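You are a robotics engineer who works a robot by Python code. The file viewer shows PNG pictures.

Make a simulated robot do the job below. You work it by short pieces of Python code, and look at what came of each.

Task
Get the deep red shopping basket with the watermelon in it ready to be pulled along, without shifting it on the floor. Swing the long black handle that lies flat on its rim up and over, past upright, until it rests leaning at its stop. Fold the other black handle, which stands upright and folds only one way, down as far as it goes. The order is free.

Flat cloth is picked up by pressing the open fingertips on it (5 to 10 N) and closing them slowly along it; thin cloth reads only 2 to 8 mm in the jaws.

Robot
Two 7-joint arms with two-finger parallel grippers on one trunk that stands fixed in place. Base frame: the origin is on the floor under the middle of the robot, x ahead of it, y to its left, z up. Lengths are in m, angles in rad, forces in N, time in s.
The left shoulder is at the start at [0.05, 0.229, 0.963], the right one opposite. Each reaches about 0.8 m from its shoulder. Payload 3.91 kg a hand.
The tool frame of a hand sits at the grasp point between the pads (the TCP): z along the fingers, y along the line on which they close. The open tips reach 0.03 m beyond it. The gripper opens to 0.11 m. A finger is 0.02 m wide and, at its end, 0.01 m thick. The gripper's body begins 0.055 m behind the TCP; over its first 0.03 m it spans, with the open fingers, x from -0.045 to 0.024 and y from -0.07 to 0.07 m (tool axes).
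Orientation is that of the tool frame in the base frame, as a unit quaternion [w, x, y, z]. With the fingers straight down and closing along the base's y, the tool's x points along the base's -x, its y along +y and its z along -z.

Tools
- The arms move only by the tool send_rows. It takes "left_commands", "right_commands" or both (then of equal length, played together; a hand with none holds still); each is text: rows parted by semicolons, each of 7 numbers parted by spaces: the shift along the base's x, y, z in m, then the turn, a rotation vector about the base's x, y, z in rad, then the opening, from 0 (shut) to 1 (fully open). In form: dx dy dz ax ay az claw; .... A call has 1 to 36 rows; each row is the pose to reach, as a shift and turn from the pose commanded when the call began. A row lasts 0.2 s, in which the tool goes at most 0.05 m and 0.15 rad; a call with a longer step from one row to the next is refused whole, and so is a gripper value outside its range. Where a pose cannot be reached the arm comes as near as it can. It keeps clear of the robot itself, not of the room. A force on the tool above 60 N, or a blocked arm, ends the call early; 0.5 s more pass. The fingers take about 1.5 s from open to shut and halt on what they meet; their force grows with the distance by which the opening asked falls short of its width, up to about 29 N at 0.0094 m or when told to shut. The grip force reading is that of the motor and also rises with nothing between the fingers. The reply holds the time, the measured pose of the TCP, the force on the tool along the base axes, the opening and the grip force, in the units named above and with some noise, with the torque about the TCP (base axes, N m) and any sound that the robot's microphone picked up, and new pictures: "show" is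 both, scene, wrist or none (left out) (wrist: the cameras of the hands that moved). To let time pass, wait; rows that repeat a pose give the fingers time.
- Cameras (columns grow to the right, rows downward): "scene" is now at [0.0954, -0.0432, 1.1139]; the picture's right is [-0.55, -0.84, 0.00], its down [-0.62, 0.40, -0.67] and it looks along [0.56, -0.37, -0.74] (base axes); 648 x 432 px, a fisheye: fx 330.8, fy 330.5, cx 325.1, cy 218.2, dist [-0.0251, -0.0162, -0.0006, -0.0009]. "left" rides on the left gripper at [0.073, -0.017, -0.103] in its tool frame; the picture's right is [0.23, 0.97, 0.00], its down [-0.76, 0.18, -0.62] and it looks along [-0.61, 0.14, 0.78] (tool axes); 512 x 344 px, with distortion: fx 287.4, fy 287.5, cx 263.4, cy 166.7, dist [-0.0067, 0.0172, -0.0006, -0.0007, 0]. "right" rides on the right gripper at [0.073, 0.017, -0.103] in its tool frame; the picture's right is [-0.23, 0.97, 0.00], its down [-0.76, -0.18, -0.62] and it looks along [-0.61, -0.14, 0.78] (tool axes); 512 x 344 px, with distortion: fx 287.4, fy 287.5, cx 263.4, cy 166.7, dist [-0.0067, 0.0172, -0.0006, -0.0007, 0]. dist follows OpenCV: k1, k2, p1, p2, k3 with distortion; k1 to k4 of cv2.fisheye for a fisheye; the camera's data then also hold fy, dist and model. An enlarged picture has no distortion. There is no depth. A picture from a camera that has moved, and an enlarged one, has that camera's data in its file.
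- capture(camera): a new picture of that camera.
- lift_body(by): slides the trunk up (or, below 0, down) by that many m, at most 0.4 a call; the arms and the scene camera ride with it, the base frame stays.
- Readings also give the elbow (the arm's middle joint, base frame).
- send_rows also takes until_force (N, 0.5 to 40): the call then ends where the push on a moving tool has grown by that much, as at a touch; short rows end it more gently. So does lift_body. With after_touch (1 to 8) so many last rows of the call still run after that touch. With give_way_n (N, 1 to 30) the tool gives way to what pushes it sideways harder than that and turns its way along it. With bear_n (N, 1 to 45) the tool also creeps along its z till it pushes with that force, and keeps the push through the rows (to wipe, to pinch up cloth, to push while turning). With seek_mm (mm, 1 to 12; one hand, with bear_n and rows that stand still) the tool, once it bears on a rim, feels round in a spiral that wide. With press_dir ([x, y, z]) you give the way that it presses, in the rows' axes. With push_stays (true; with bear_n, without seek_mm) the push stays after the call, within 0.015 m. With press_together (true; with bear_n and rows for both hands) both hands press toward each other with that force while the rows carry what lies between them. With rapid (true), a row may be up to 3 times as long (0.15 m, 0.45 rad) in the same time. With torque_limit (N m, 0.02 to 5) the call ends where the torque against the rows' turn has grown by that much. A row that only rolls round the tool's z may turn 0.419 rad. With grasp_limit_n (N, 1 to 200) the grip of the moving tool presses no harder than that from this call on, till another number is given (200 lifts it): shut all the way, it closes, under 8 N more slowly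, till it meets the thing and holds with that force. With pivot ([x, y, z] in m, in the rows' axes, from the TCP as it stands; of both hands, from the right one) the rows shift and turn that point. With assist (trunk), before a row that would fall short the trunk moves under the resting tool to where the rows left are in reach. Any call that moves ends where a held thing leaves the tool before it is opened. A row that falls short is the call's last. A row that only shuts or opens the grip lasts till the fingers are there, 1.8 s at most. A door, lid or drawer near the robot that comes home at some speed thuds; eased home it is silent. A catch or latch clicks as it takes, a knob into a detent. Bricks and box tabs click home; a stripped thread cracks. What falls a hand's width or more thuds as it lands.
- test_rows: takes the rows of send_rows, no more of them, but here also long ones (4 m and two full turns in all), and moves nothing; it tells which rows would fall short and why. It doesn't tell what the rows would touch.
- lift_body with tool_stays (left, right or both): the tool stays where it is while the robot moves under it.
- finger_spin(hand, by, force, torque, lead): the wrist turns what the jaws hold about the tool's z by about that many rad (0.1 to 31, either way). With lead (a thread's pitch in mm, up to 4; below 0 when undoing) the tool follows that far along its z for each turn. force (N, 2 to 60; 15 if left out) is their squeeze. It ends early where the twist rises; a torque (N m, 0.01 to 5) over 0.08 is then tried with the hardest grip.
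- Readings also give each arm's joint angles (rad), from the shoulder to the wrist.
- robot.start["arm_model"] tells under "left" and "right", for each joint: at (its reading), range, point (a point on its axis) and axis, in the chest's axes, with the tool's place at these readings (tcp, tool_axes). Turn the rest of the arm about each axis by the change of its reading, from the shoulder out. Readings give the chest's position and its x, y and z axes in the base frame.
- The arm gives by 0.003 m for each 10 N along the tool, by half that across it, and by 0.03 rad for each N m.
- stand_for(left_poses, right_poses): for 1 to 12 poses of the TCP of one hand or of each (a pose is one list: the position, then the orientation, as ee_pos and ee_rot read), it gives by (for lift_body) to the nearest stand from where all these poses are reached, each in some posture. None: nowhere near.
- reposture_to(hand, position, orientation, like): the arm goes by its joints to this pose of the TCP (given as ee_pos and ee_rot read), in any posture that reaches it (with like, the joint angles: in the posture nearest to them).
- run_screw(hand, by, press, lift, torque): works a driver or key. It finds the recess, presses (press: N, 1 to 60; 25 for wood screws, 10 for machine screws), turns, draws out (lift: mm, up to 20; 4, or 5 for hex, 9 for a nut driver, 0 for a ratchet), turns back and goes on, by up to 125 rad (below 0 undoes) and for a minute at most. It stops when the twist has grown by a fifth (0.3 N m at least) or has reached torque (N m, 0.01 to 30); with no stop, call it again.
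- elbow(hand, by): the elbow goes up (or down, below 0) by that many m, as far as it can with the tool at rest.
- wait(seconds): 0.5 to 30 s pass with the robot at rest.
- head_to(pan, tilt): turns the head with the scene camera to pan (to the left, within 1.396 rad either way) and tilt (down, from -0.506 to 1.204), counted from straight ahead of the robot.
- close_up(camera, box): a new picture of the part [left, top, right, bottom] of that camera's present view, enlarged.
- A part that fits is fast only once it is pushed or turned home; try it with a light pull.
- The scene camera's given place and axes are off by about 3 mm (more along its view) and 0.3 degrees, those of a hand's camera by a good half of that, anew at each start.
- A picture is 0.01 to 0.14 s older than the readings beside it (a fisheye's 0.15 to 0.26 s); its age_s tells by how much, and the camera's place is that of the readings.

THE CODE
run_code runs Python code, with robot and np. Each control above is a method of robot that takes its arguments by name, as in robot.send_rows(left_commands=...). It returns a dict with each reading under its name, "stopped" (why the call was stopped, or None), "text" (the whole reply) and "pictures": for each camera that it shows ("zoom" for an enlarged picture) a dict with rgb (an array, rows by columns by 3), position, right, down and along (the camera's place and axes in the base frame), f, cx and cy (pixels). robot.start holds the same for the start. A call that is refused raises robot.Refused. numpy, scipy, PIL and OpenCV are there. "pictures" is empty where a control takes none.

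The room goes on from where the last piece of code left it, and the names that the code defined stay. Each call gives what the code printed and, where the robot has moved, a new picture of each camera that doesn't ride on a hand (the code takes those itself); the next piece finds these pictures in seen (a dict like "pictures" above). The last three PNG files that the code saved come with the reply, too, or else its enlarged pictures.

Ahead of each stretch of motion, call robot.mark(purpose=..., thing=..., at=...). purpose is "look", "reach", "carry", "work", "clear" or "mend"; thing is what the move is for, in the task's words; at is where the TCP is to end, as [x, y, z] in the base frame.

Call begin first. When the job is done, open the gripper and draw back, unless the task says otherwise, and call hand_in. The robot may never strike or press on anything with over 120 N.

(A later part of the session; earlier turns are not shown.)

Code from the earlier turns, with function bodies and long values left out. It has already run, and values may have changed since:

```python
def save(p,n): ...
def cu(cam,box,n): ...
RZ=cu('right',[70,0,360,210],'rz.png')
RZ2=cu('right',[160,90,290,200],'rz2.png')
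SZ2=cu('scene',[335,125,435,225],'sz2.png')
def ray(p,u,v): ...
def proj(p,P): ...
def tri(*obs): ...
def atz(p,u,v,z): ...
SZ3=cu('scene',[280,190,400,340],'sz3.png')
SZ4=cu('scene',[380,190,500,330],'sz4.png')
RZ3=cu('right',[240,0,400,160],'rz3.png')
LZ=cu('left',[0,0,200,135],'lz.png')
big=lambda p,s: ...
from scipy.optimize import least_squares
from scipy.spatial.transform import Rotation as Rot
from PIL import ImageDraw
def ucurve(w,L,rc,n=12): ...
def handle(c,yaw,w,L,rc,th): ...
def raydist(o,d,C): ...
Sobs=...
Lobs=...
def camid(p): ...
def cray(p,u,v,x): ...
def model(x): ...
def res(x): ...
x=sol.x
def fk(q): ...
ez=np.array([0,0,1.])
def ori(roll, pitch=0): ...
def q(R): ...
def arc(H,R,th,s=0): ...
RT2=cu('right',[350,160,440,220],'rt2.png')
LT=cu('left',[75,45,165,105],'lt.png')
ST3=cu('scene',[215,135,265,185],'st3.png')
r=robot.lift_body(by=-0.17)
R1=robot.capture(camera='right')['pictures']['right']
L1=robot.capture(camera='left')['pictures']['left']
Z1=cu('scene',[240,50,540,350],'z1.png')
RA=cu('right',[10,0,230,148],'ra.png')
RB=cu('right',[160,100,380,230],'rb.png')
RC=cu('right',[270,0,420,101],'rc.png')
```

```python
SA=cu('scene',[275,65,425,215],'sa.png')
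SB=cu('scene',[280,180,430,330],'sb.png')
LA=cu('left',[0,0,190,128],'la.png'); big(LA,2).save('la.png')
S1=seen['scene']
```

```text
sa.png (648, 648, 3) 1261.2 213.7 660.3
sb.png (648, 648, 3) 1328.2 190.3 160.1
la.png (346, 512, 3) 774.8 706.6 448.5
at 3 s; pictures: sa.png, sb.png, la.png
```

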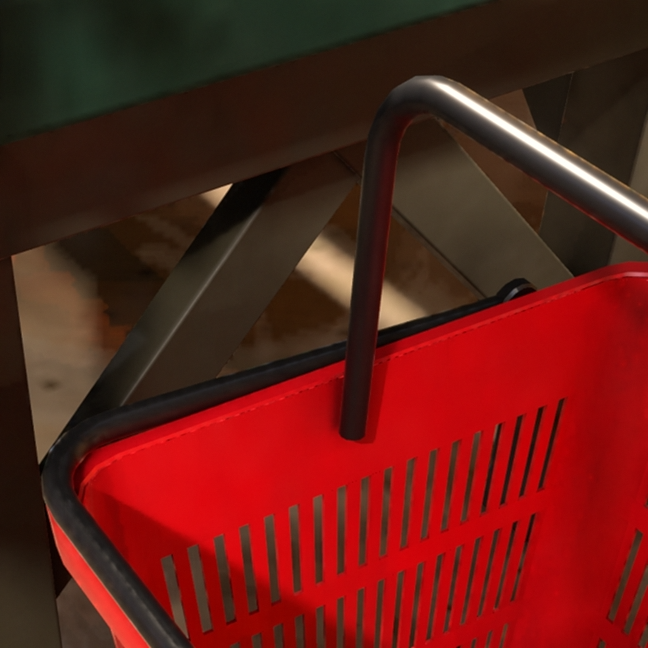

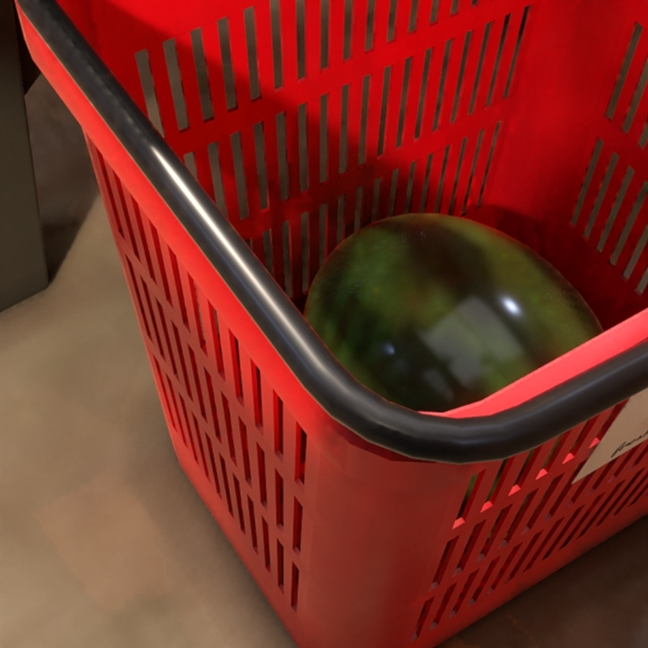

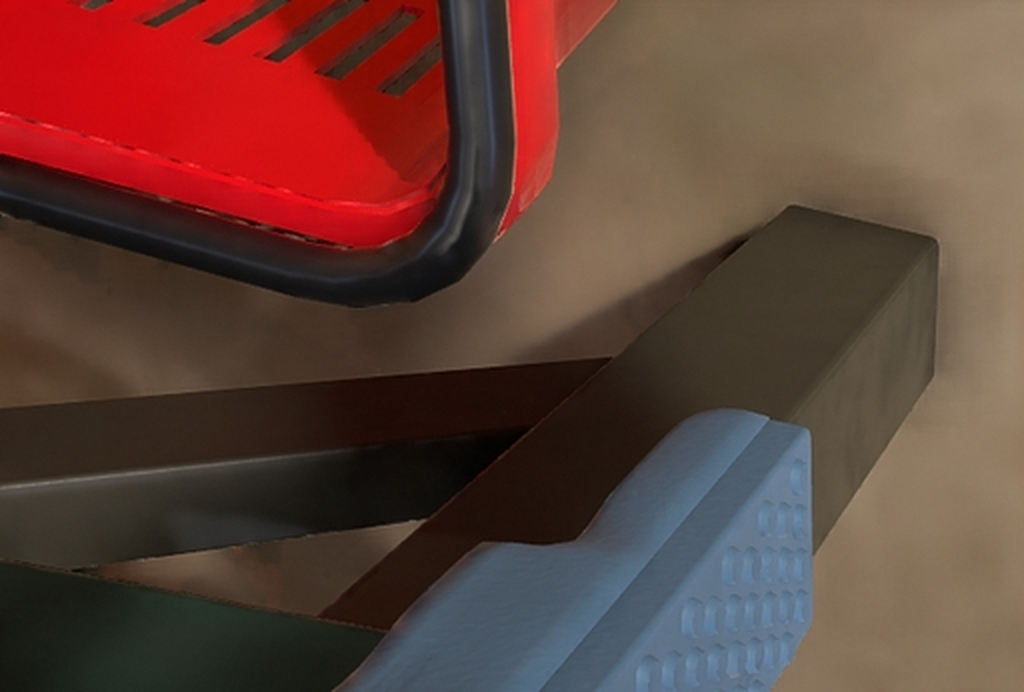

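```python
h=lambda l:[(a/2-0.25,b/2-0.25) for a,b in l]
Sobs2=Sobs+[(RA,h([(880,112),(820,190),(768,330),(780,460),(815,590),(855,685)])),
 (RB,h([(110,130),(160,260),(230,440),(298,605),(424,450),(419,580)])),
 (SA,[(358,380),(368,270),(383,150),(420,95),(480,122),(560,173),(640,223)]),
 (Z1,[(370,204),(410,229),(433,270),(420,322),(395,378)])]
Lobs2=Lobs+[(RA,h([(420,28),(520,12)])),(RB,h([(942,20),(934,180),(927,340),(895,420),(820,464),(650,482),(500,497),(350,513),(180,531)])),
 (RC,h([(650,100),(640,350),(627,650)])),(LA,h([(20,190),(200,240),(360,277),(455,245),(482,150),(473,20)])),
 (SA,[(110,424),(62,470),(100,556),(160,635)]),(SB,[(50,20),(150,160),(250,292),(330,385),(400,428),(480,437),(560,410),(640,367)])]
pobs2=[('s',0,SZ2,129,535),('s',0,RZ2,346,133),('l',0,RZ2,166,218),('s',0,SA,352,433),('s',0,RB,213,195),('l',0,RB,53,269),('l',-1,RA,167,24),('s',-1,RA,459,25),('l',0,SA,517,298),('l',0,SZ2,350,333)]
ties=[[(ST3,325,431),(RT2,327,162)],[(ST3,412,401),(RT2,242,174),(LT,291,165)],
 [(SZ3,48,393),(LZ,472,80),(LA,469,119.5),(Z1,72,441)],[(SZ3,128,349),(LZ,413,66),(LA,395,102),(SB,48,287)],
 [(SZ3,213,184),(RZ3,220,251.5),(RB,355,147),(LA,195,46.5),(SA,166,556),(SB,141,51)],
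 [(SZ3,583,17),(SZ2,423,457),(RZ2,134.5,142.5),(RB,27,193),(SA,562,399)],
 [(RA,172,155),(SZ4,437,230),(RZ,101,65)]]
T0=np.array([tri(*t)[0] for t in ties])
def res2(x):
    CL,CS,_=model(x);r=[]
    for C,ob in((CS,Sobs2),(CL,Lobs2)):
        for p,pts in ob:
            for u,v in pts: r.append(raydist(*cray(p,u,v,x),C)/0.0012)
    for k,i,p,u,v in pobs2:
        o,d=cray(p,u,v,x);X=(CS if k=='s' else CL)[i]
        r+=list(np.cross(X-o,d)/0.002)
    for j,t in enumerate(ties):
        X=x[32+3*j:35+3*j]
        for p,u,v in t:
            o,d=cray(p,u,v,x);r+=list(np.cross(X-o,d)/0.0012)
    for i,(s,a) in enumerate([(0.003,0.0052),(0.002,0.004),(0.002,0.004)]):
        k=13+6*i; r+=list(x[k:k+3]/s)+list(x[k+3:k+6]/a)
    r.append(x[31]/0.05)
    return np.array(r)
sol=least_squares(res2,np.r_[x[:32],T0.ravel()],loss='soft_l1');x=sol.x
print(x[:13].round(4),x[13:32].round(4),sol.cost,np.abs(sol.fun).max())
print(np.sqrt(np.diag(np.linalg.inv(sol.jac.T@sol.jac)))[:13].round(4))
print(model(x)[2]);print(x[32:].reshape(-1,3).round(4))
yaw=x[3];ex=np.array([np.cos(yaw),np.sin(yaw),0]);ey=np.array([-np.sin(yaw),np.cos(yaw),0])
R0t=Rot.from_matrix(np.stack([-ex,ey,-ez],1))
HL=x[:3].copy();RL=x[5];HS=model(x)[2];RS=x[11]
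def catz(p,u,v,z):
    o,d=cray(p,u,v,x);P=o+d*(z-o[2])/d[2];return np.array([(P-HS)@ex,(P-HS)@ey]).round(4)
zb=HL[2]+RL*np.sin(x[7]);zr=zb-0.01;print('bar z',zb)
for n,p,pts in [('rim out -y',RA,h([(95,320),(350,690)])),('rim in -y',RA,h([(150,335),(388,690)])),('rim in near',RA,h([(300,152),(700,68)])),('rim in +y',RC,h([(583,120),(575,500)]))]:
    for u,v in pts: print(n,catz(p,u,v,zr))
for u,v in h([(594,350),(686,350)]): print('bar edges',catz(RC,u,v,zb))
for u,v in h([(194,440),(267,440)]): print('short bar edges',catz(RB,u,v,HS[2]+RS))
```

```text
[ 0.4276 -0.6347  0.4556 -0.056   0.1946  0.3736  0.0641  0.0472  0.1602
  0.4253  0.1588  0.2373  0.0503] [ 0.     -0.0034 -0.0049  0.0009  0.0062 -0.0032 -0.0002 -0.0001  0.0012
  0.0009 -0.0004  0.0003  0.0002  0.0013  0.0001  0.0002  0.0007  0.0002
 -0.0007] 33.06031049789736 2.07029731121434
[0.0022 0.0029 0.003  0.0037 0.0008 0.002  0.0019 0.0051 0.0016 0.0033
 0.0008 0.0023 0.0023]
[ 0.43660472 -0.47482214  0.42532428]
[[ 6.445e-01 -1.851e-01  6.589e-01]
 [ 6.457e-01 -2.125e-01  6.575e-01]
 [ 7.413e-01 -2.398e-01  1.000e-04]
 [ 7.415e-01 -3.254e-01 -1.000e-04]
 [ 6.076e-01 -3.482e-01  3.762e-01]
 [ 5.885e-01 -6.781e-01  3.792e-01]
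 [ 3.175e-01 -7.215e-01  3.798e-01]]
bar z 0.47326431791264184
rim out -y [-0.1371 -0.2766]
rim out -y [ 0.0105 -0.276 ]
rim in -y [-0.1296 -0.2623]
rim in -y [ 0.0131 -0.2614]
rim in near [-0.1717 -0.1823]
rim in near [-0.1721 -0.0555]
rim in +y [-0.1226  0.203 ]
rim in +y [-0.0445  0.2028]
bar edges [-0.0804  0.2036]
bar edges [-0.077   0.2225]
short bar edges [-0.0323 -0.0088]
short bar edges [-0.0293  0.0081]
at 3 s; pictures: none, as the robot has not moved
```

```python
def Rq(qq): return Rot.from_quat([qq[1],qq[2],qq[3],qq[0]])
cmd={'p':np.array(r['right_ee_pos']),'R':Rq(r['right_ee_rot'])}
def rows(poses):
    out=[]
    for p,R,c in poses:
        d=p-cmd['p'];a=(R*cmd['R'].inv()).as_rotvec()
        out.append(' '.join('%.5f'%v for v in [*d,*a,c]))
    return '; '.join(out)
def brief(r):
    for k in ['stopped','clock','right_ee_pos','right_ee_rot','right_ft_force','right_moment','right_opening','right_grasp_force','right_joint angles','right_elbow','chest position']: print(k,r.get(k))
    known=('clock','left_','right_ee','right_ft_force:','right_moment:','right_opening','right_grasp','right_joint','right_elbow','trunk','chest','head')
    print([l for l in r['text'].split('\n') if not l.startswith(known)])
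def go(poses,**kw):
    global r
    r=robot.send_rows(right_commands=rows(poses),**kw)
    if r['stopped'] or 'give_way_n' in kw: cmd['p']=np.array(r['right_ee_pos']);cmd['R']=Rq(r['right_ee_rot'])
    else: cmd['p']=poses[-1][0].copy();cmd['R']=poses[-1][1]
    brief(r);print('aim',poses[-1][0].round(4));return r
def bez(P,n):
    P=[np.array(p,float) for p in P];ts=np.linspace(0,1,400);C=[]
    for t in ts:
        Q=P
        while len(Q)>1: Q=[a*(1-t)+b*t for a,b in zip(Q[:-1],Q[1:])]
        C.append(Q[0])
    C=np.array(C);L=np.r_[0,np.cumsum(np.linalg.norm(np.diff(C,axis=0),axis=1))]
    u=np.linspace(0,1,n+1)[1:];u=0.35*u+0.65*(3*u**2-2*u**3)
    return [np.array([np.interp(k*L[-1],L,C[:,i]) for i in range(3)]) for k in u],u
def slerp(A,B,t): return Rot.from_rotvec((B*A.inv()).as_rotvec()*min(1,max(0,t)))*A
def tcp(bar,R,d): return bar-R.apply([0,0,1])*(0.03-d)   # d: depth of the bar's middle behind the tips
Rg=ori(-5,15);sS=-0.05
pg=tcp(arc(HS,RS,90,sS),Rg,0.018)
pts,u=bez([cmd['p'],pg-Rg.apply([0,0,1])*0.11,pg-Rg.apply([0,0,1])*0.07,pg],10)
app=[(p,slerp(cmd['R'],Rg,k/0.7),1-0.55*min(1,k/0.7)) for p,k in zip(pts,u)]
sw=[(tcp(arc(HS,RS,t,sS),Rg,0.018),Rg,0.15) for t in np.arange(95,186,5)]
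print(robot.test_rows(right_commands=rows(app+sw))['text'])
print(np.array(pts).round(3))
```

```text
every row is in reach
[[ 0.293 -0.394  0.789]
 [ 0.304 -0.405  0.786]
 [ 0.318 -0.42   0.782]
 [ 0.334 -0.435  0.774]
 [ 0.35  -0.45   0.76 ]
 [ 0.362 -0.46   0.74 ]
 [ 0.371 -0.465  0.719]
 [ 0.377 -0.468  0.7  ]
 [ 0.381 -0.47   0.684]
 [ 0.384 -0.471  0.674]]
at 3 s; pictures: scene
```

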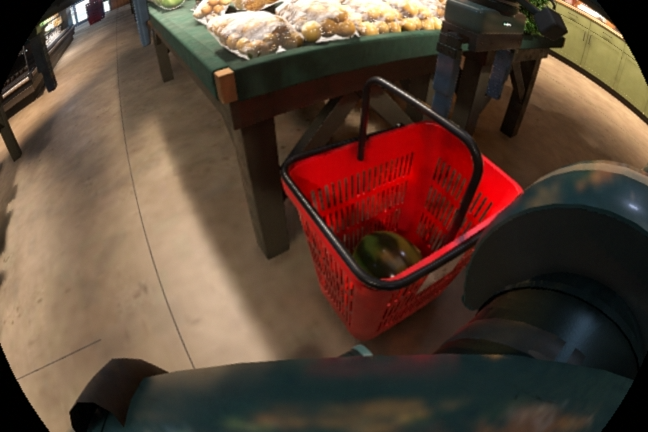

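```python
robot.mark(purpose='reach',thing='upright black handle',at=pg.round(4).tolist())
go(app,show='wrist')
W=robot.capture(camera='right')['pictures']['right']
def overlay(p,curves,n,s=2):
    im=big(p,s);d=ImageDraw.Draw(im)
    for C,col in curves:
        C=np.atleast_2d(C)
        if len(C)>1: C=np.concatenate([np.linspace(a,b,max(2,int(np.linalg.norm(b-a)/0.008))) for a,b in zip(C[:-1],C[1:])])
        C=C[((C-p['position'])@p['along'])>0.4*np.linalg.norm(C-p['position'],axis=1)]
        if len(C)==0: continue
        for u,v in (proj(p,C)+0.5)*s-0.5: d.ellipse([u-1.5,v-1.5,u+1.5,v+1.5],fill=col)
    im.save(n)
def SH(t): return handle(HS,yaw,x[10],RS,x[12],np.radians(t))
def LH(t): return handle(HL,yaw,x[4],RL,x[6],np.radians(t))
overlay(W,[(SH(90),'lime'),(LH(2.7),'cyan')],'w.png')
```

```text
stopped None
clock 5.1
right_ee_pos [0.3866, -0.4714, 0.6719]
right_ee_rot [0.13, 0.021, 0.99, -0.048]
right_ft_force [-0.4, -0.7, 0.5]
right_moment [0.02, -0.02, 0.0]
right_opening 0.0493
right_grasp_force 0.1
right_joint angles [0.262, 1.854, -0.251, 1.974, 1.648, -1.274, 0.396]
right_elbow [0.0485, -0.5285, 0.8756]
chest position [-0.0004, 0.0004, 0.7925]
["right joints allow a turn about the tool's z of: [2.618, -3.316]"]
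aim [ 0.3836 -0.4708  0.6742]
at 5 s; pictures: scene, w.png
```

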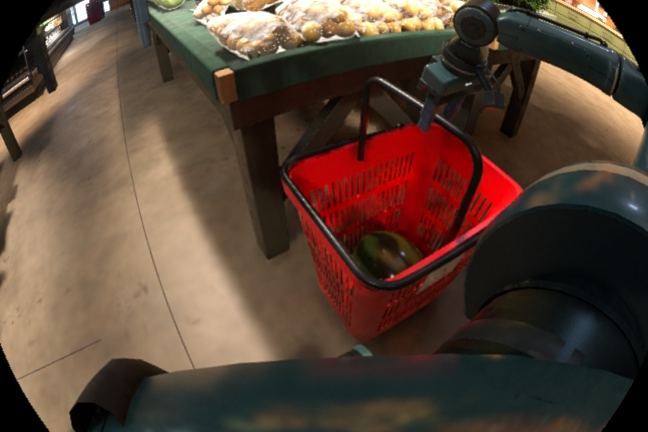

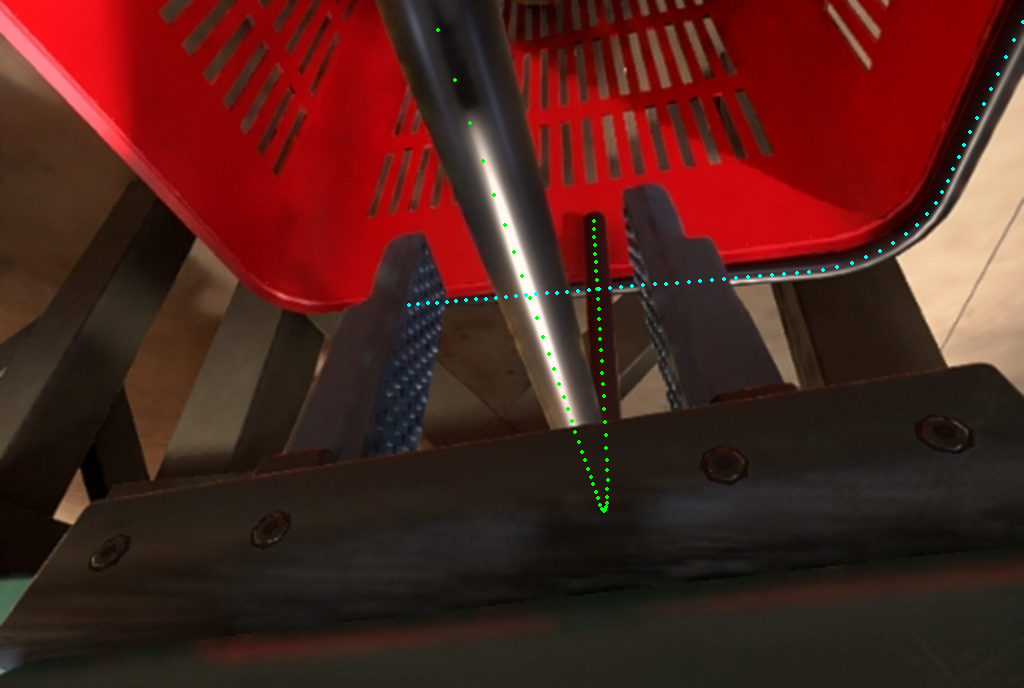

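```python
robot.mark(purpose='work',thing='upright black handle',at=tcp(arc(HS,RS,166,sS),Rg,0.018).round(4).tolist())
go([(pg,Rg,0.0)],grasp_limit_n=10)
go([(tcp(arc(HS,RS,t,sS),Rg,0.018),Rg,0.0) for t in (91,92,93,94,95,96)],until_force=6)
W=robot.capture(camera='right')['pictures']['right']
overlay(W,[(SH(96),'lime'),(LH(2.7),'cyan')],'w.png')
```

```text
stopped None
clock 7.6
right_ee_pos [0.3867, -0.4714, 0.6721]
right_ee_rot [0.13, 0.02, 0.99, -0.048]
right_ft_force [0.8, -0.6, 0.4]
right_moment [-0.03, -0.01, -0.02]
right_opening 0.0173
right_grasp_force 8.7
right_joint angles [0.264, 1.854, -0.251, 1.974, 1.648, -1.274, 0.396]
right_elbow [0.0485, -0.5285, 0.8756]
chest position [-0.0004, 0.0004, 0.7924]
['right_mean force: [-0.1, -0.12, 0.0]', "right joints allow a turn about the tool's z of: [2.618, -3.316]"]
aim [ 0.3836 -0.4708  0.6742]
stopped None
clock 9.2
right_ee_pos [0.3848, -0.494, 0.672]
right_ee_rot [0.132, 0.021, 0.99, -0.045]
right_ft_force [5.2, 0.6, -0.6]
right_moment [0.11, -0.04, 0.01]
right_opening 0.0173
right_grasp_force 8.4
right_joint angles [0.332, 1.874, -0.351, 1.92, 1.677, -1.239, 0.309]
right_elbow [0.041, -0.5242, 0.8798]
chest position [-0.0002, 0.0004, 0.7924]
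["right joints allow a turn about the tool's z of: [3.142, -3.316]"]
aim [ 0.3822 -0.4956  0.6729]
at 9 s; pictures: scene, w.png
```

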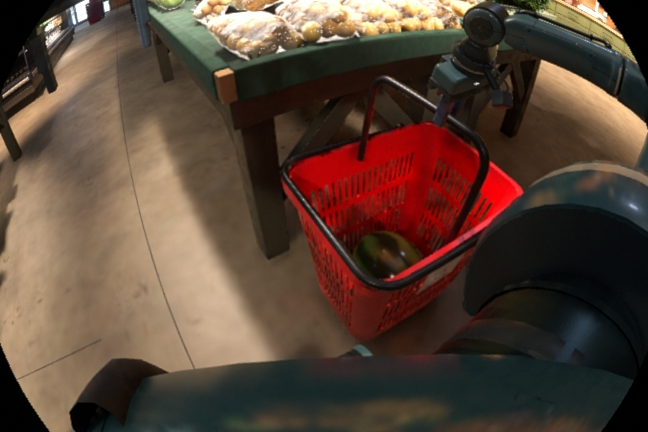

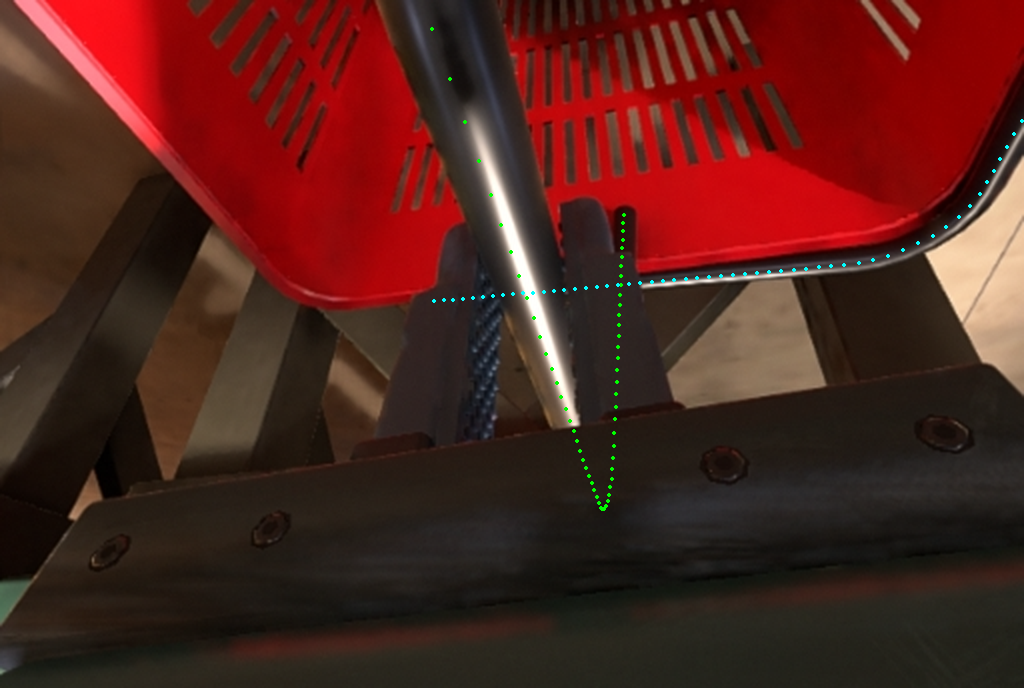

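```python
sS=-0.049
go([(tcp(arc(HS,RS,t,sS),Rg,0.018),Rg,0.0) for t in (98,101,105,109,113,117,121,125,129,132,134)])
W=robot.capture(camera='right')['pictures']['right']
overlay(W,[(SH(134),'lime'),(LH(2.7),'cyan')],'w.png')
```

```text
stopped None
clock 11.7
right_ee_pos [0.3763, -0.6348, 0.6065]
right_ee_rot [0.129, 0.022, 0.99, -0.047]
right_ft_force [-0.2, -0.4, 1.0]
right_moment [0.08, 0.01, -0.07]
right_opening 0.0173
right_grasp_force 8.2
right_joint angles [0.389, 1.782, -0.63, 1.485, 1.742, -1.087, -0.152]
right_elbow [0.0446, -0.5333, 0.85]
chest position [-0.0005, 0.0004, 0.7925]
["right joints allow a turn about the tool's z of: [3.142, -2.793]"]
aim [ 0.3754 -0.6355  0.6076]
at 12 s; pictures: scene, w.png
```

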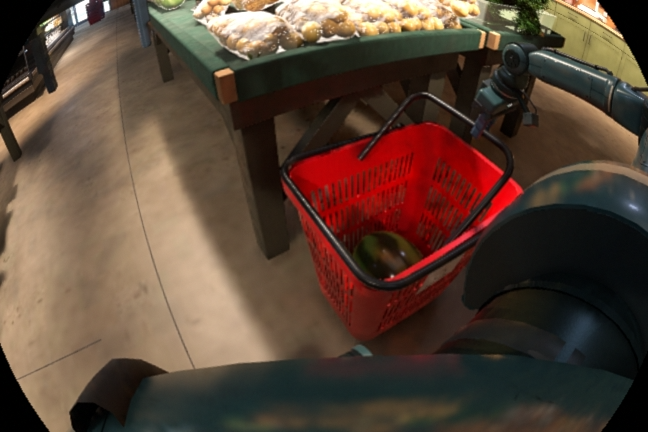

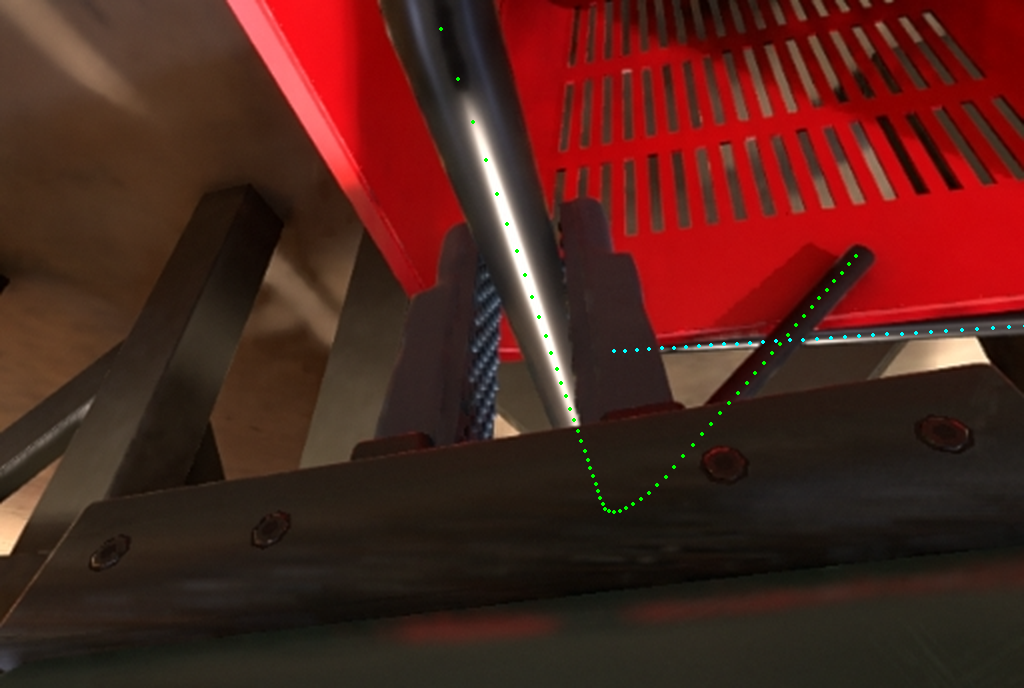

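```python
go([(tcp(arc(HS,RS,t,sS),Rg,0.018),Rg,0.0) for t in (138,142,146,150,154,158,162,166)],until_force=8)
W=robot.capture(camera='right')['pictures']['right']
overlay(W,[(SH(166),'lime'),(LH(2.7),'cyan')],'w.png')
Z=cu('scene',[400,90,560,250],'z.png')
```

```text
stopped stopped in row 7 (right hand): the force on the tool changed by as much as was asked; the commanded pose now lies on the row's line, as far along as the tool got
clock 16.4
right_ee_pos [0.3734, -0.6859, 0.5277]
right_ee_rot [0.127, 0.021, 0.991, -0.041]
right_ft_force [-0.8, 1.3, -0.1]
right_moment [0.05, 0.02, -0.02]
right_opening 0.0173
right_grasp_force 8.0
right_joint angles [0.36, 1.583, -0.66, 1.196, 1.716, -1.031, -0.365]
right_elbow [0.066, -0.5379, 0.7881]
chest position [-0.0004, 0.0004, 0.7924]
["right joints allow a turn about the tool's z of: [3.316, -2.618]", "stopped in row 7 (right hand): the force on the tool changed by as much as was asked; the commanded pose now lies on the row's line, as far along as the tool got"]
aim [ 0.3717 -0.7008  0.4943]
z.png (648, 648, 3) 889.2 -206.0 503.6
at 16 s; pictures: scene, w.png, z.png
```

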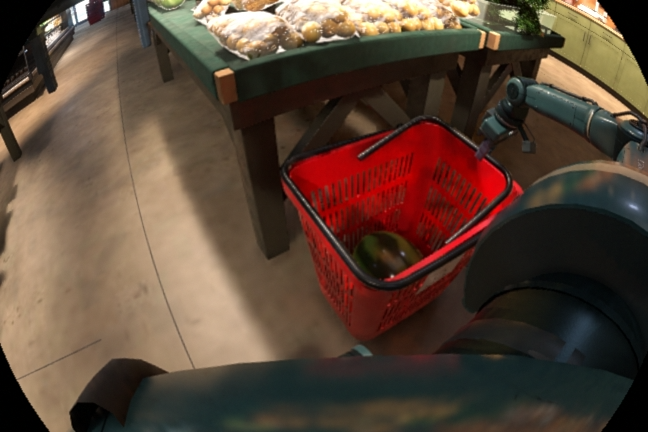

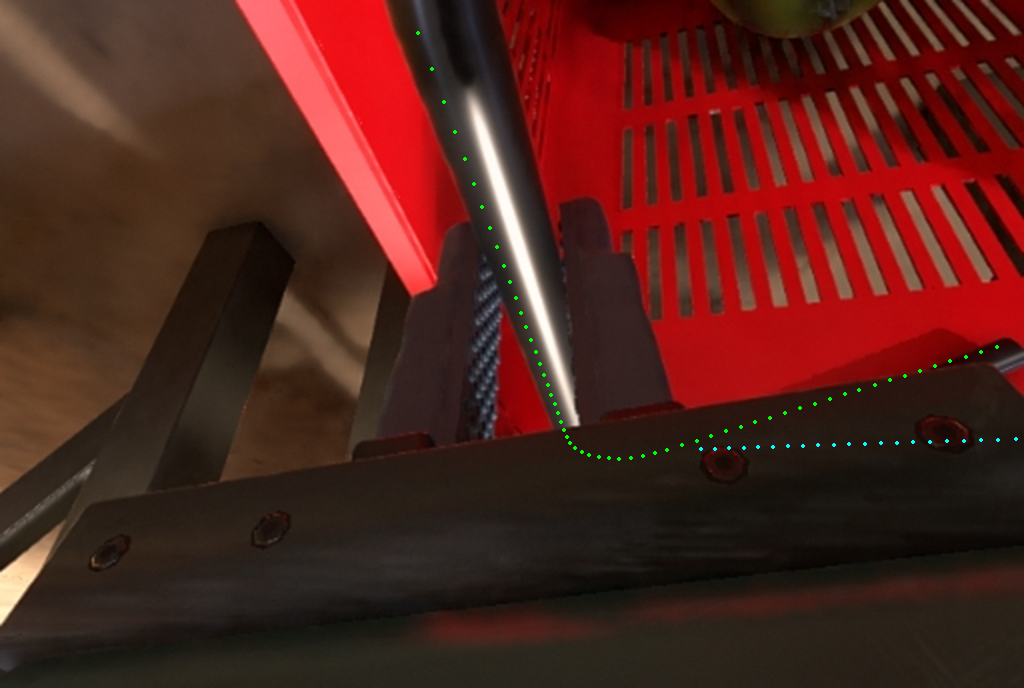

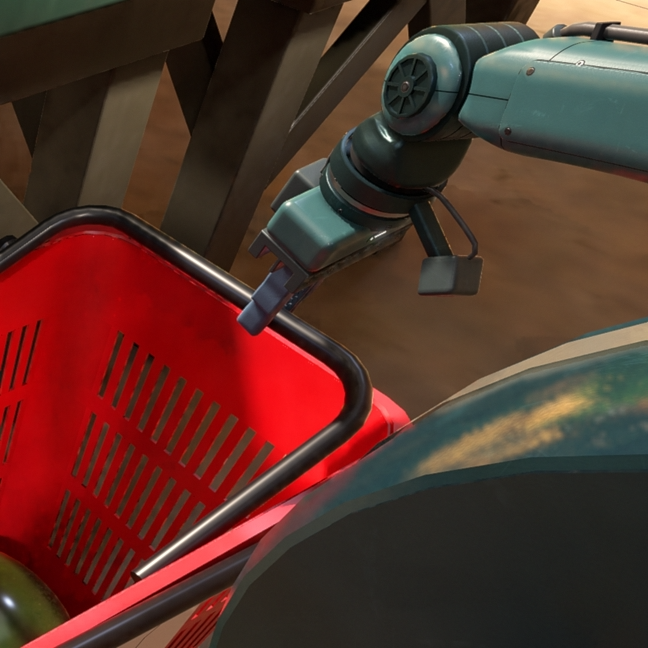

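```python
bar=cmd['p']+cmd['R'].apply([0,0,1])*0.012
d=bar-HS;print(d@ex,np.hypot(d@ey,d[2]),np.degrees(np.arctan2(d[2],d@ey)))
SA2=cu('scene',[275,65,425,215],'sa2.png')
SH2=cu('scene',[345,105,425,185],'sh2.png')
overlay(W,[(SH(157.5),'lime'),(LH(2.7),'cyan')],'w.png')
```

```text
-0.048233775005303736 0.23353139638697637 157.1185462237443
sa2.png (648, 648, 3) 1261.2 213.7 660.3
sh2.png (648, 648, 3) 2401.3 -141.2 890.3
at 16 s; pictures: sa2.png, sh2.png, w.png
```

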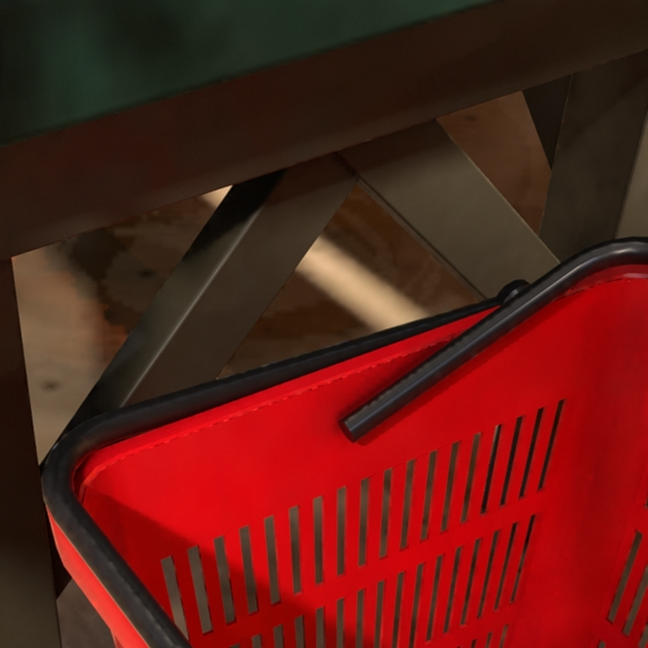

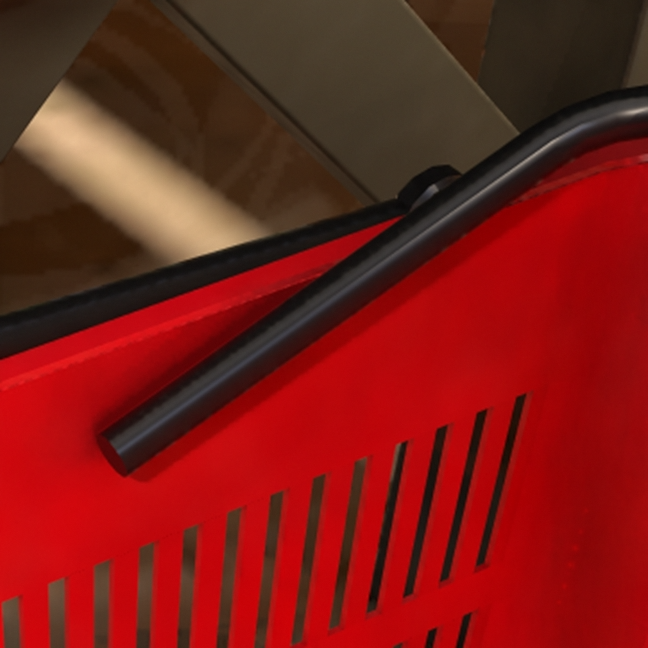

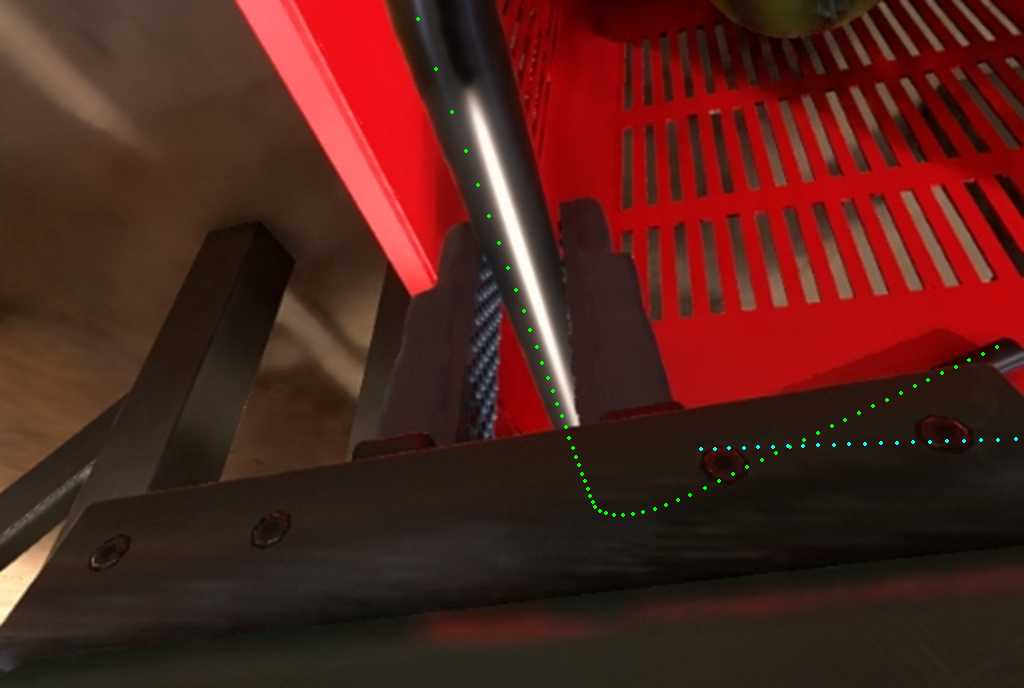

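```python
def camid(p): return 0 if p['position'][0]<0.15 else (1 if p['position'][1]<-0.15 else 2)
ob=[(SH2,[(200,394),(300,322),(400,251),(500,180),(600,118)]),(Z,[(30,242),(90,215),(150,236),(220,281),(310,340),(348,372),(355,410),(310,455),(230,510),(160,560)]),(W,h([(442,2),(472,100),(503,200),(565,425)]))]
def rs(v):
    sy,sz,th=v;H=HS+ey*sy+ez*sz;R=RS-sz
    C=handle(H,yaw,x[10],R,x[12],th);rr=[]
    for p,pts in ob:
        for u,w in pts: rr.append(raydist(*cray(p,u,w,x),C)/(0.0005 if p is W else 0.0015))
    rr.append(sy/0.001)
    return rr
s=least_squares(rs,[0,0.004,np.radians(158)]);print(s.x[:2],np.degrees(s.x[2]),np.round(s.fun,1))
def atplane(p,u,v,s):
    o,d=cray(p,u,v,x);P=o+d*(s-(o-HS)@ex)/(d@ex);return np.array([(P-HS)@ey,P[2]]).round(4)
print(atplane(SH2,113,455,0.1588),atplane(SA,352,433,0.1588))
HS2=HS+ey*s.x[0]+ez*s.x[1];RS2=RS-s.x[1];th=np.degrees(s.x[2])
b=arc(HS2,RS2,th,-0.048);print(b,cmd['R'].inv().apply(b-cmd['p']))
```

```text
[-0.0007308   0.00644825] 159.73091732105559 [-0.3 -0.   0.1  0.1  0.7 -0.1 -0.3 -0.   0.  -0.4 -1.7 -1.4 -0.3 -1.9
 -2.5 -2.3 -1.8 -1.2  6.6 -0.7]
[0.0037 0.4296] [-4.000e-04  4.269e-01]
[ 0.37651165 -0.68910352  0.51175482] [ 0.00093124 -0.00181778  0.01643235]
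at 16 s; pictures: none, as the robot has not moved
```

```python
b=cmd['p']+cmd['R'].apply([0,0,1])*0.0164;d=b-HS2
sS=d@ex;RS3=np.hypot(d@ey,d[2]);th=np.degrees(np.arctan2(d[2],d@ey));print(sS,RS3,th)
Rg2=cmd['R']
P=[(tcp(arc(HS2,RS3,t,sS),Rg2,0.0136),Rg2,0.0) for t in (163,166,169,172,175,178,181)]
robot.mark(purpose='work',thing='upright black handle',at=P[-1][0].round(4).tolist())
go(P,until_force=7)
W=robot.capture(camera='right')['pictures']['right']
def SH(t): return handle(HS2,yaw,x[10],RS3,x[12],np.radians(t))
def sang():
    d=np.array(r['right_ee_pos'])+Rq(r['right_ee_rot']).apply([0,0,0.0164])-HS2;return np.degrees(np.arctan2(d[2],d@ey))%360,np.hypot(d@ey,d[2])
print(sang())
overlay(W,[(SH(sang()[0]),'lime'),(LH(2.7),'cyan')],'w.png')
Z=cu('scene',[345,90,545,270],'z.png')
```

```text
-0.047114572070348595 0.2291995128500486 159.54160632524173
stopped stopped in row 1 (right hand): the force on the tool changed by as much as was asked; the commanded pose now lies on the row's line, as far along as the tool got
clock 17.4
right_ee_pos [0.3735, -0.6859, 0.5274]
right_ee_rot [0.127, 0.022, 0.991, -0.041]
right_ft_force [-0.3, 1.4, 1.3]
right_moment [0.04, -0.05, -0.09]
right_opening 0.0173
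right_grasp_force 8.7
right_joint angles [0.358, 1.583, -0.66, 1.197, 1.716, -1.028, -0.361]
right_elbow [0.066, -0.5379, 0.7881]
chest position [-0.0004, 0.0005, 0.7924]
["right joints allow a turn about the tool's z of: [3.316, -2.618]", "stopped in row 1 (right hand): the force on the tool changed by as much as was asked; the commanded pose now lies on the row's line, as far along as the tool got"]
aim [ 0.3726 -0.7003  0.4436]
(np.float64(159.61178524403167), np.float64(0.229093489390683))
z.png (648, 648, 3) 804.0 -48.6 450.5
at 17 s; pictures: scene, w.png, z.png
```

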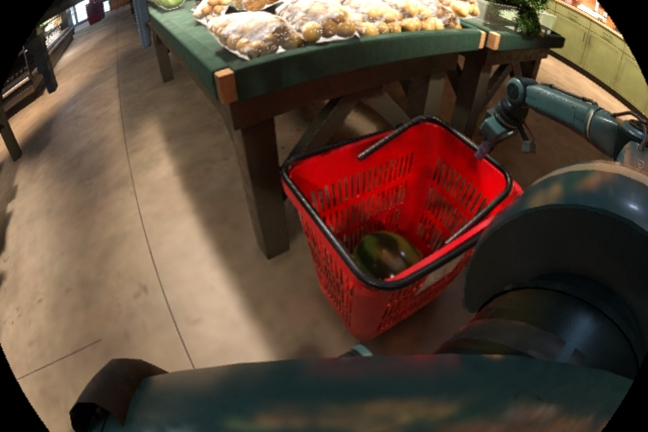

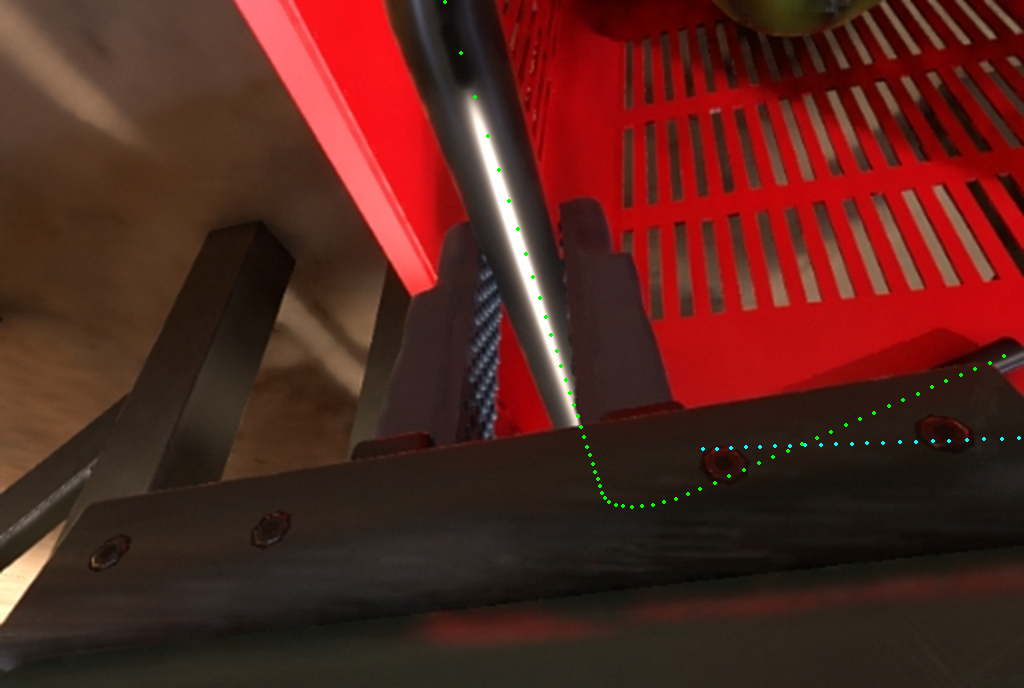

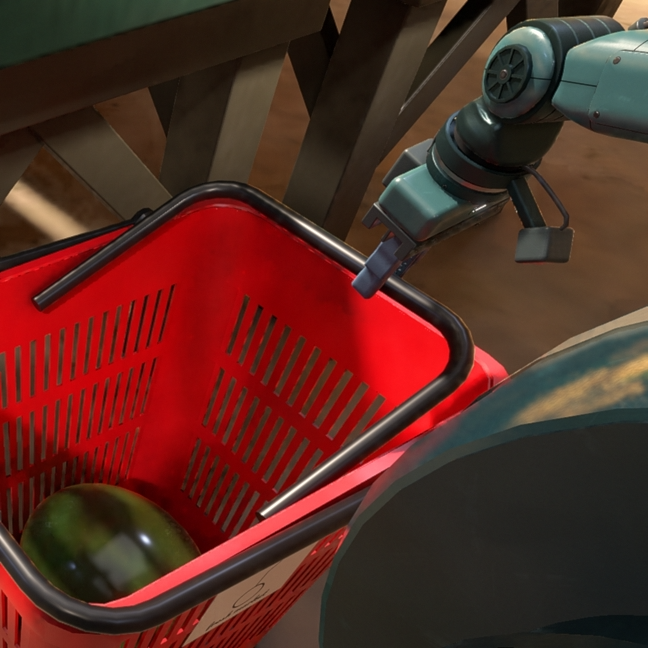

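```python
sL=-0.08;Rl=ori(0,15);th0=np.degrees(x[7])
pl=tcp(arc(HL,RL,th0,sL),Rl,0.014);ppre=pl-Rl.apply([0,0,1])*0.03
p0=cmd['p'].copy();Rs=cmd['R']
pts,u=bez([p0,p0-Rs.apply([0,0,1])*0.08,p0-Rs.apply([0,0,1])*0.10,ppre-Rl.apply([0,0,1])*0.11,ppre],18)
tr=[(p0,Rs,0.42)]+[(p,slerp(Rs,Rl,k/0.8),0.42) for p,k in zip(pts,u)]
print(np.array(pts).round(3))
def rollL(t): return float(np.interp(t,[0,60,90,105,120,135,150],[0,0,-10,-20,-35,-50,-60]))
def poseL(t,d=0.018,R=None,H=None,c=0.0):
    Ro=ori(rollL(t),15);return (tcp(arc(HL if H is None else H,RL if R is None else R,t,sL),Ro,d),Ro,c)
print(robot.test_rows(right_commands=rows(tr[::2]+[(pl,Rl,0.4)]+[poseL(t) for t in list(range(10,101,10))+list(range(105,151,5))]))['text'])
```

```text
[[ 0.37  -0.685  0.54 ]
 [ 0.366 -0.681  0.557]
 [ 0.36  -0.67   0.576]
 [ 0.356 -0.648  0.591]
 [ 0.352 -0.619  0.599]
 [ 0.349 -0.587  0.604]
 [ 0.347 -0.552  0.606]
 [ 0.345 -0.515  0.606]
 [ 0.344 -0.478  0.605]
 [ 0.343 -0.441  0.601]
 [ 0.343 -0.405  0.596]
 [ 0.343 -0.37   0.59 ]
 [ 0.344 -0.338  0.582]
 [ 0.345 -0.31   0.571]
 [ 0.347 -0.286  0.559]
 [ 0.35  -0.268  0.545]
 [ 0.354 -0.259  0.53 ]
 [ 0.357 -0.257  0.518]]
every row is in reach
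at 17 s; pictures: scene
```

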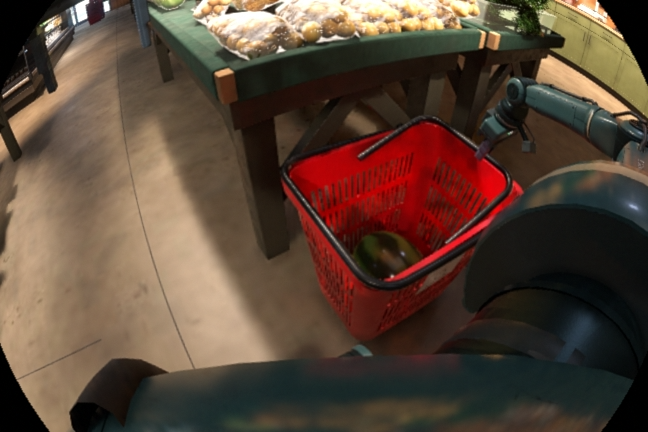

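```python
robot.mark(purpose='clear',thing='folded black handle',at=p0.round(4).tolist())
go(tr[:1])
robot.mark(purpose='reach',thing='long black handle',at=pl.round(4).tolist())
go(tr[1:])
W2=robot.capture(camera='right')['pictures']['right']
overlay(W2,[(SH(159.7),'lime'),(LH(th0),'cyan')],'w.png')
Z2=cu('scene',[240,50,540,350],'z.png')
```

```text
stopped None
clock 18.1
right_ee_pos [0.3735, -0.686, 0.5274]
right_ee_rot [0.127, 0.022, 0.991, -0.041]
right_ft_force [0.5, -0.2, 0.1]
right_moment [0.0, -0.02, 0.01]
right_opening 0.0457
right_grasp_force 0.0
right_joint angles [0.358, 1.585, -0.661, 1.197, 1.716, -1.028, -0.361]
right_elbow [0.0683, -0.5368, 0.793]
chest position [-0.0004, 0.0004, 0.7924]
['right_mean force: [0.24, 0.41, 0.58]', "right joints allow a turn about the tool's z of: [3.316, -2.618]"]
aim [ 0.3735 -0.6859  0.5274]
stopped None
clock 22.4
right_ee_pos [0.3562, -0.2557, 0.5169]
right_ee_rot [0.13, 0.026, 0.991, -0.005]
right_ft_force [0.0, -0.7, 1.3]
right_moment [0.03, -0.01, 0.01]
right_opening 0.0457
right_grasp_force 0.1
right_joint angles [0.349, 0.991, -0.565, 2.339, 0.846, -1.698, 0.974]
right_elbow [0.1231, -0.4855, 0.6296]
chest position [-0.0004, 0.0004, 0.7923]
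["right joints allow a turn about the tool's z of: [2.443, -4.189]"]
aim [ 0.3568 -0.257   0.5177]
z.png (648, 648, 3) 533.0 164.1 372.5
at 22 s; pictures: scene, w.png, z.png
```

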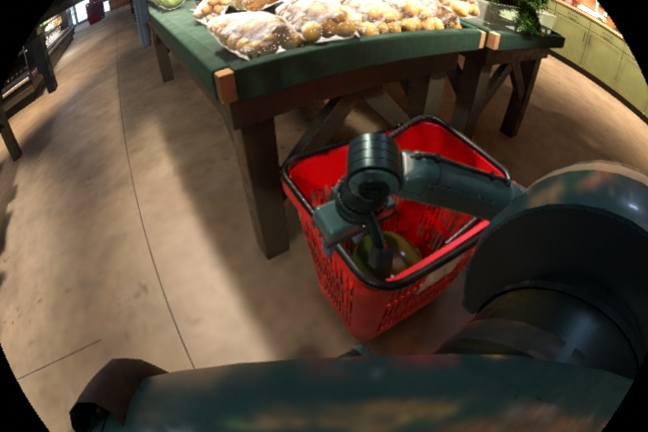

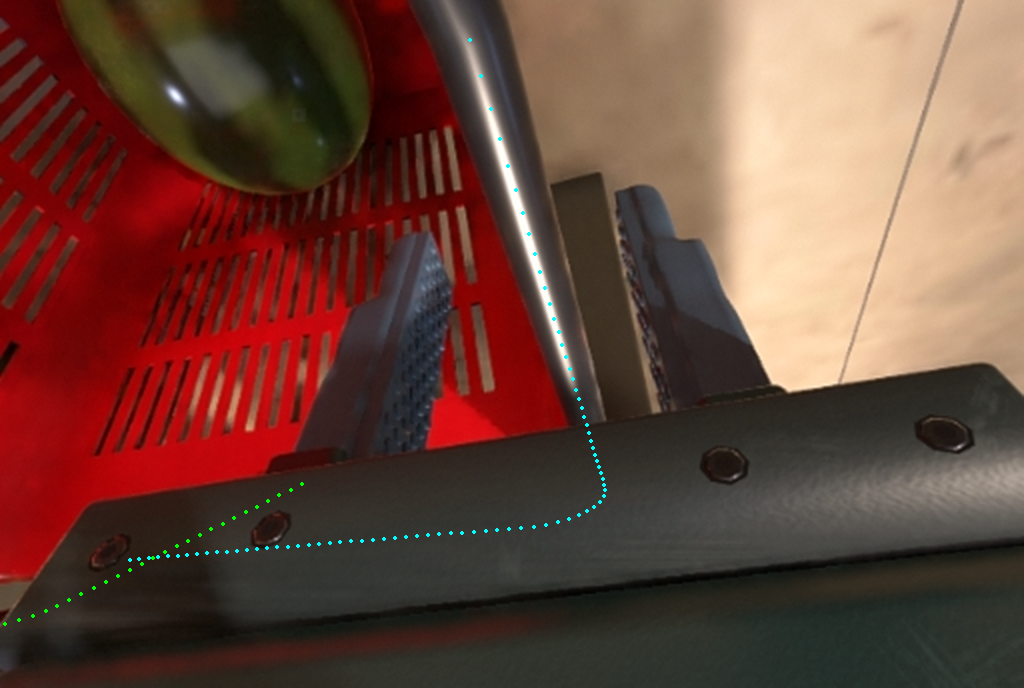

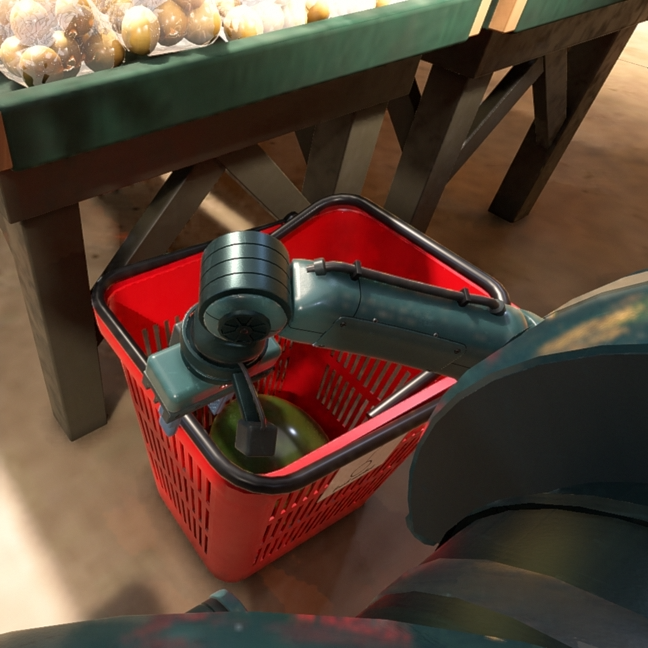

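```python
def dense(C): return np.concatenate([np.linspace(a,b,max(2,int(np.linalg.norm(b-a)/0.01))) for a,b in zip(C[:-1],C[1:])])
def segd(a,b,C):
    e=b-a;t=np.clip((C-a)@e/(e@e),0,1);return np.linalg.norm(C-a-t[:,None]*e,axis=1).min()
sh=np.array([0.05,-0.229,0.7923])
def elb(w,psi):
    d=w-sh;L=np.linalg.norm(d);n=d/L;a=(0.3106**2-0.3007**2+L*L)/(2*L);rr=np.sqrt(max(0,0.3106**2-a*a))
    o=np.cross(n,ez);o/=np.linalg.norm(o);up=np.cross(o,n)
    return sh+n*a+rr*(o*np.cos(psi)+up*np.sin(psi))
w=np.array(r['right_ee_pos'])-Rl.apply([0,0,0.19])
print([(p,elb(w,np.radians(p)).round(3)) for p in (-40,-25,-10,10)])
for t in (3,20,40,60,80,90,105,120,135,150):
    p,R,_=poseL(t);w=p-R.apply([0,0,0.19]);C=dense(LH(t))
    print(t,[round(segd(elb(w,np.radians(ps)),w,C),3) for ps in (-80,-60,-40,-25,-10,10,30)])
for v,a,b in [(100,452,531),(200,487,554),(300,523,577),(400,560,600)]:
    print(catz(W2,*h([(a,v)])[0],zb),catz(W2,*h([(b,v)])[0],zb))
print((arc(HL,RL,th0)-HS)@ey)
```

```text
[(-40, array([ 0.111, -0.445,  0.577])), (-25, array([ 0.127, -0.485,  0.634])), (-10, array([ 0.148, -0.508,  0.698])), (10, array([ 0.18 , -0.511,  0.787]))]
3 [np.float64(0.122), np.float64(0.129), np.float64(0.154), np.float64(0.18), np.float64(0.195), np.float64(0.195), np.float64(0.195)]
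20 [np.float64(0.051), np.float64(0.072), np.float64(0.126), np.float64(0.172), np.float64(0.193), np.float64(0.195), np.float64(0.195)]
40 [np.float64(0.004), np.float64(0.039), np.float64(0.118), np.float64(0.16), np.float64(0.184), np.float64(0.195), np.float64(0.195)]
60 [np.float64(0.005), np.float64(0.048), np.float64(0.11), np.float64(0.147), np.float64(0.173), np.float64(0.192), np.float64(0.195)]
80 [np.float64(0.064), np.float64(0.074), np.float64(0.113), np.float64(0.142), np.float64(0.167), np.float64(0.187), np.float64(0.195)]
90 [np.float64(0.101), np.float64(0.106), np.float64(0.131), np.float64(0.153), np.float64(0.172), np.float64(0.189), np.float64(0.195)]
105 [np.float64(0.156), np.float64(0.157), np.float64(0.167), np.float64(0.177), np.float64(0.187), np.float64(0.194), np.float64(0.195)]
120 [np.float64(0.191), np.float64(0.191), np.float64(0.193), np.float64(0.195), np.float64(0.195), np.float64(0.195), np.float64(0.195)]
135 [np.float64(0.195), np.float64(0.195), np.float64(0.195), np.float64(0.195), np.float64(0.195), np.float64(0.195), np.float64(0.195)]
150 [np.float64(0.18), np.float64(0.18), np.float64(0.18), np.float64(0.18), np.float64(0.18), np.float64(0.18), np.float64(0.18)]
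[-0.1176  0.2045] [-0.1129  0.2227]
[-0.0863  0.2043] [-0.0814  0.2226]
[-0.0412  0.2044] [-0.036   0.2223]
[0.0296 0.2048] [0.0351 0.2219]
0.2129623506030906
at 22 s; pictures: none, as the robot has not moved
```

```python
zt=Rl.apply([0,0,1])
go([(pl-zt*0.018,Rl,0.40),(pl-zt*0.007,Rl,0.36),(pl,Rl,0.32),(pl,Rl,0.0)],grasp_limit_n=12)
W=robot.capture(camera='right')['pictures']['right']
overlay(W,[(LH(th0),'cyan')],'w.png')
Z=cu('scene',[300,215,370,285],'z.png')
```

```text
stopped None
clock 24.7
right_ee_pos [0.3648, -0.2577, 0.4872]
right_ee_rot [0.129, 0.027, 0.991, -0.007]
right_ft_force [-0.5, -0.6, 0.4]
right_moment [-0.08, 0.01, 0.02]
right_opening 0.0183
right_grasp_force 11.4
right_joint angles [0.312, 0.974, -0.604, 2.271, 0.778, -1.623, 0.939]
right_elbow [0.1225, -0.4775, 0.622]
chest position [-0.0004, 0.0004, 0.7923]
["right joints allow a turn about the tool's z of: [2.618, -4.189]"]
aim [ 0.3645 -0.2575  0.4887]
z.png (648, 648, 3) 2417.3 249.9 86.2
at 25 s; pictures: scene, w.png, z.png
```

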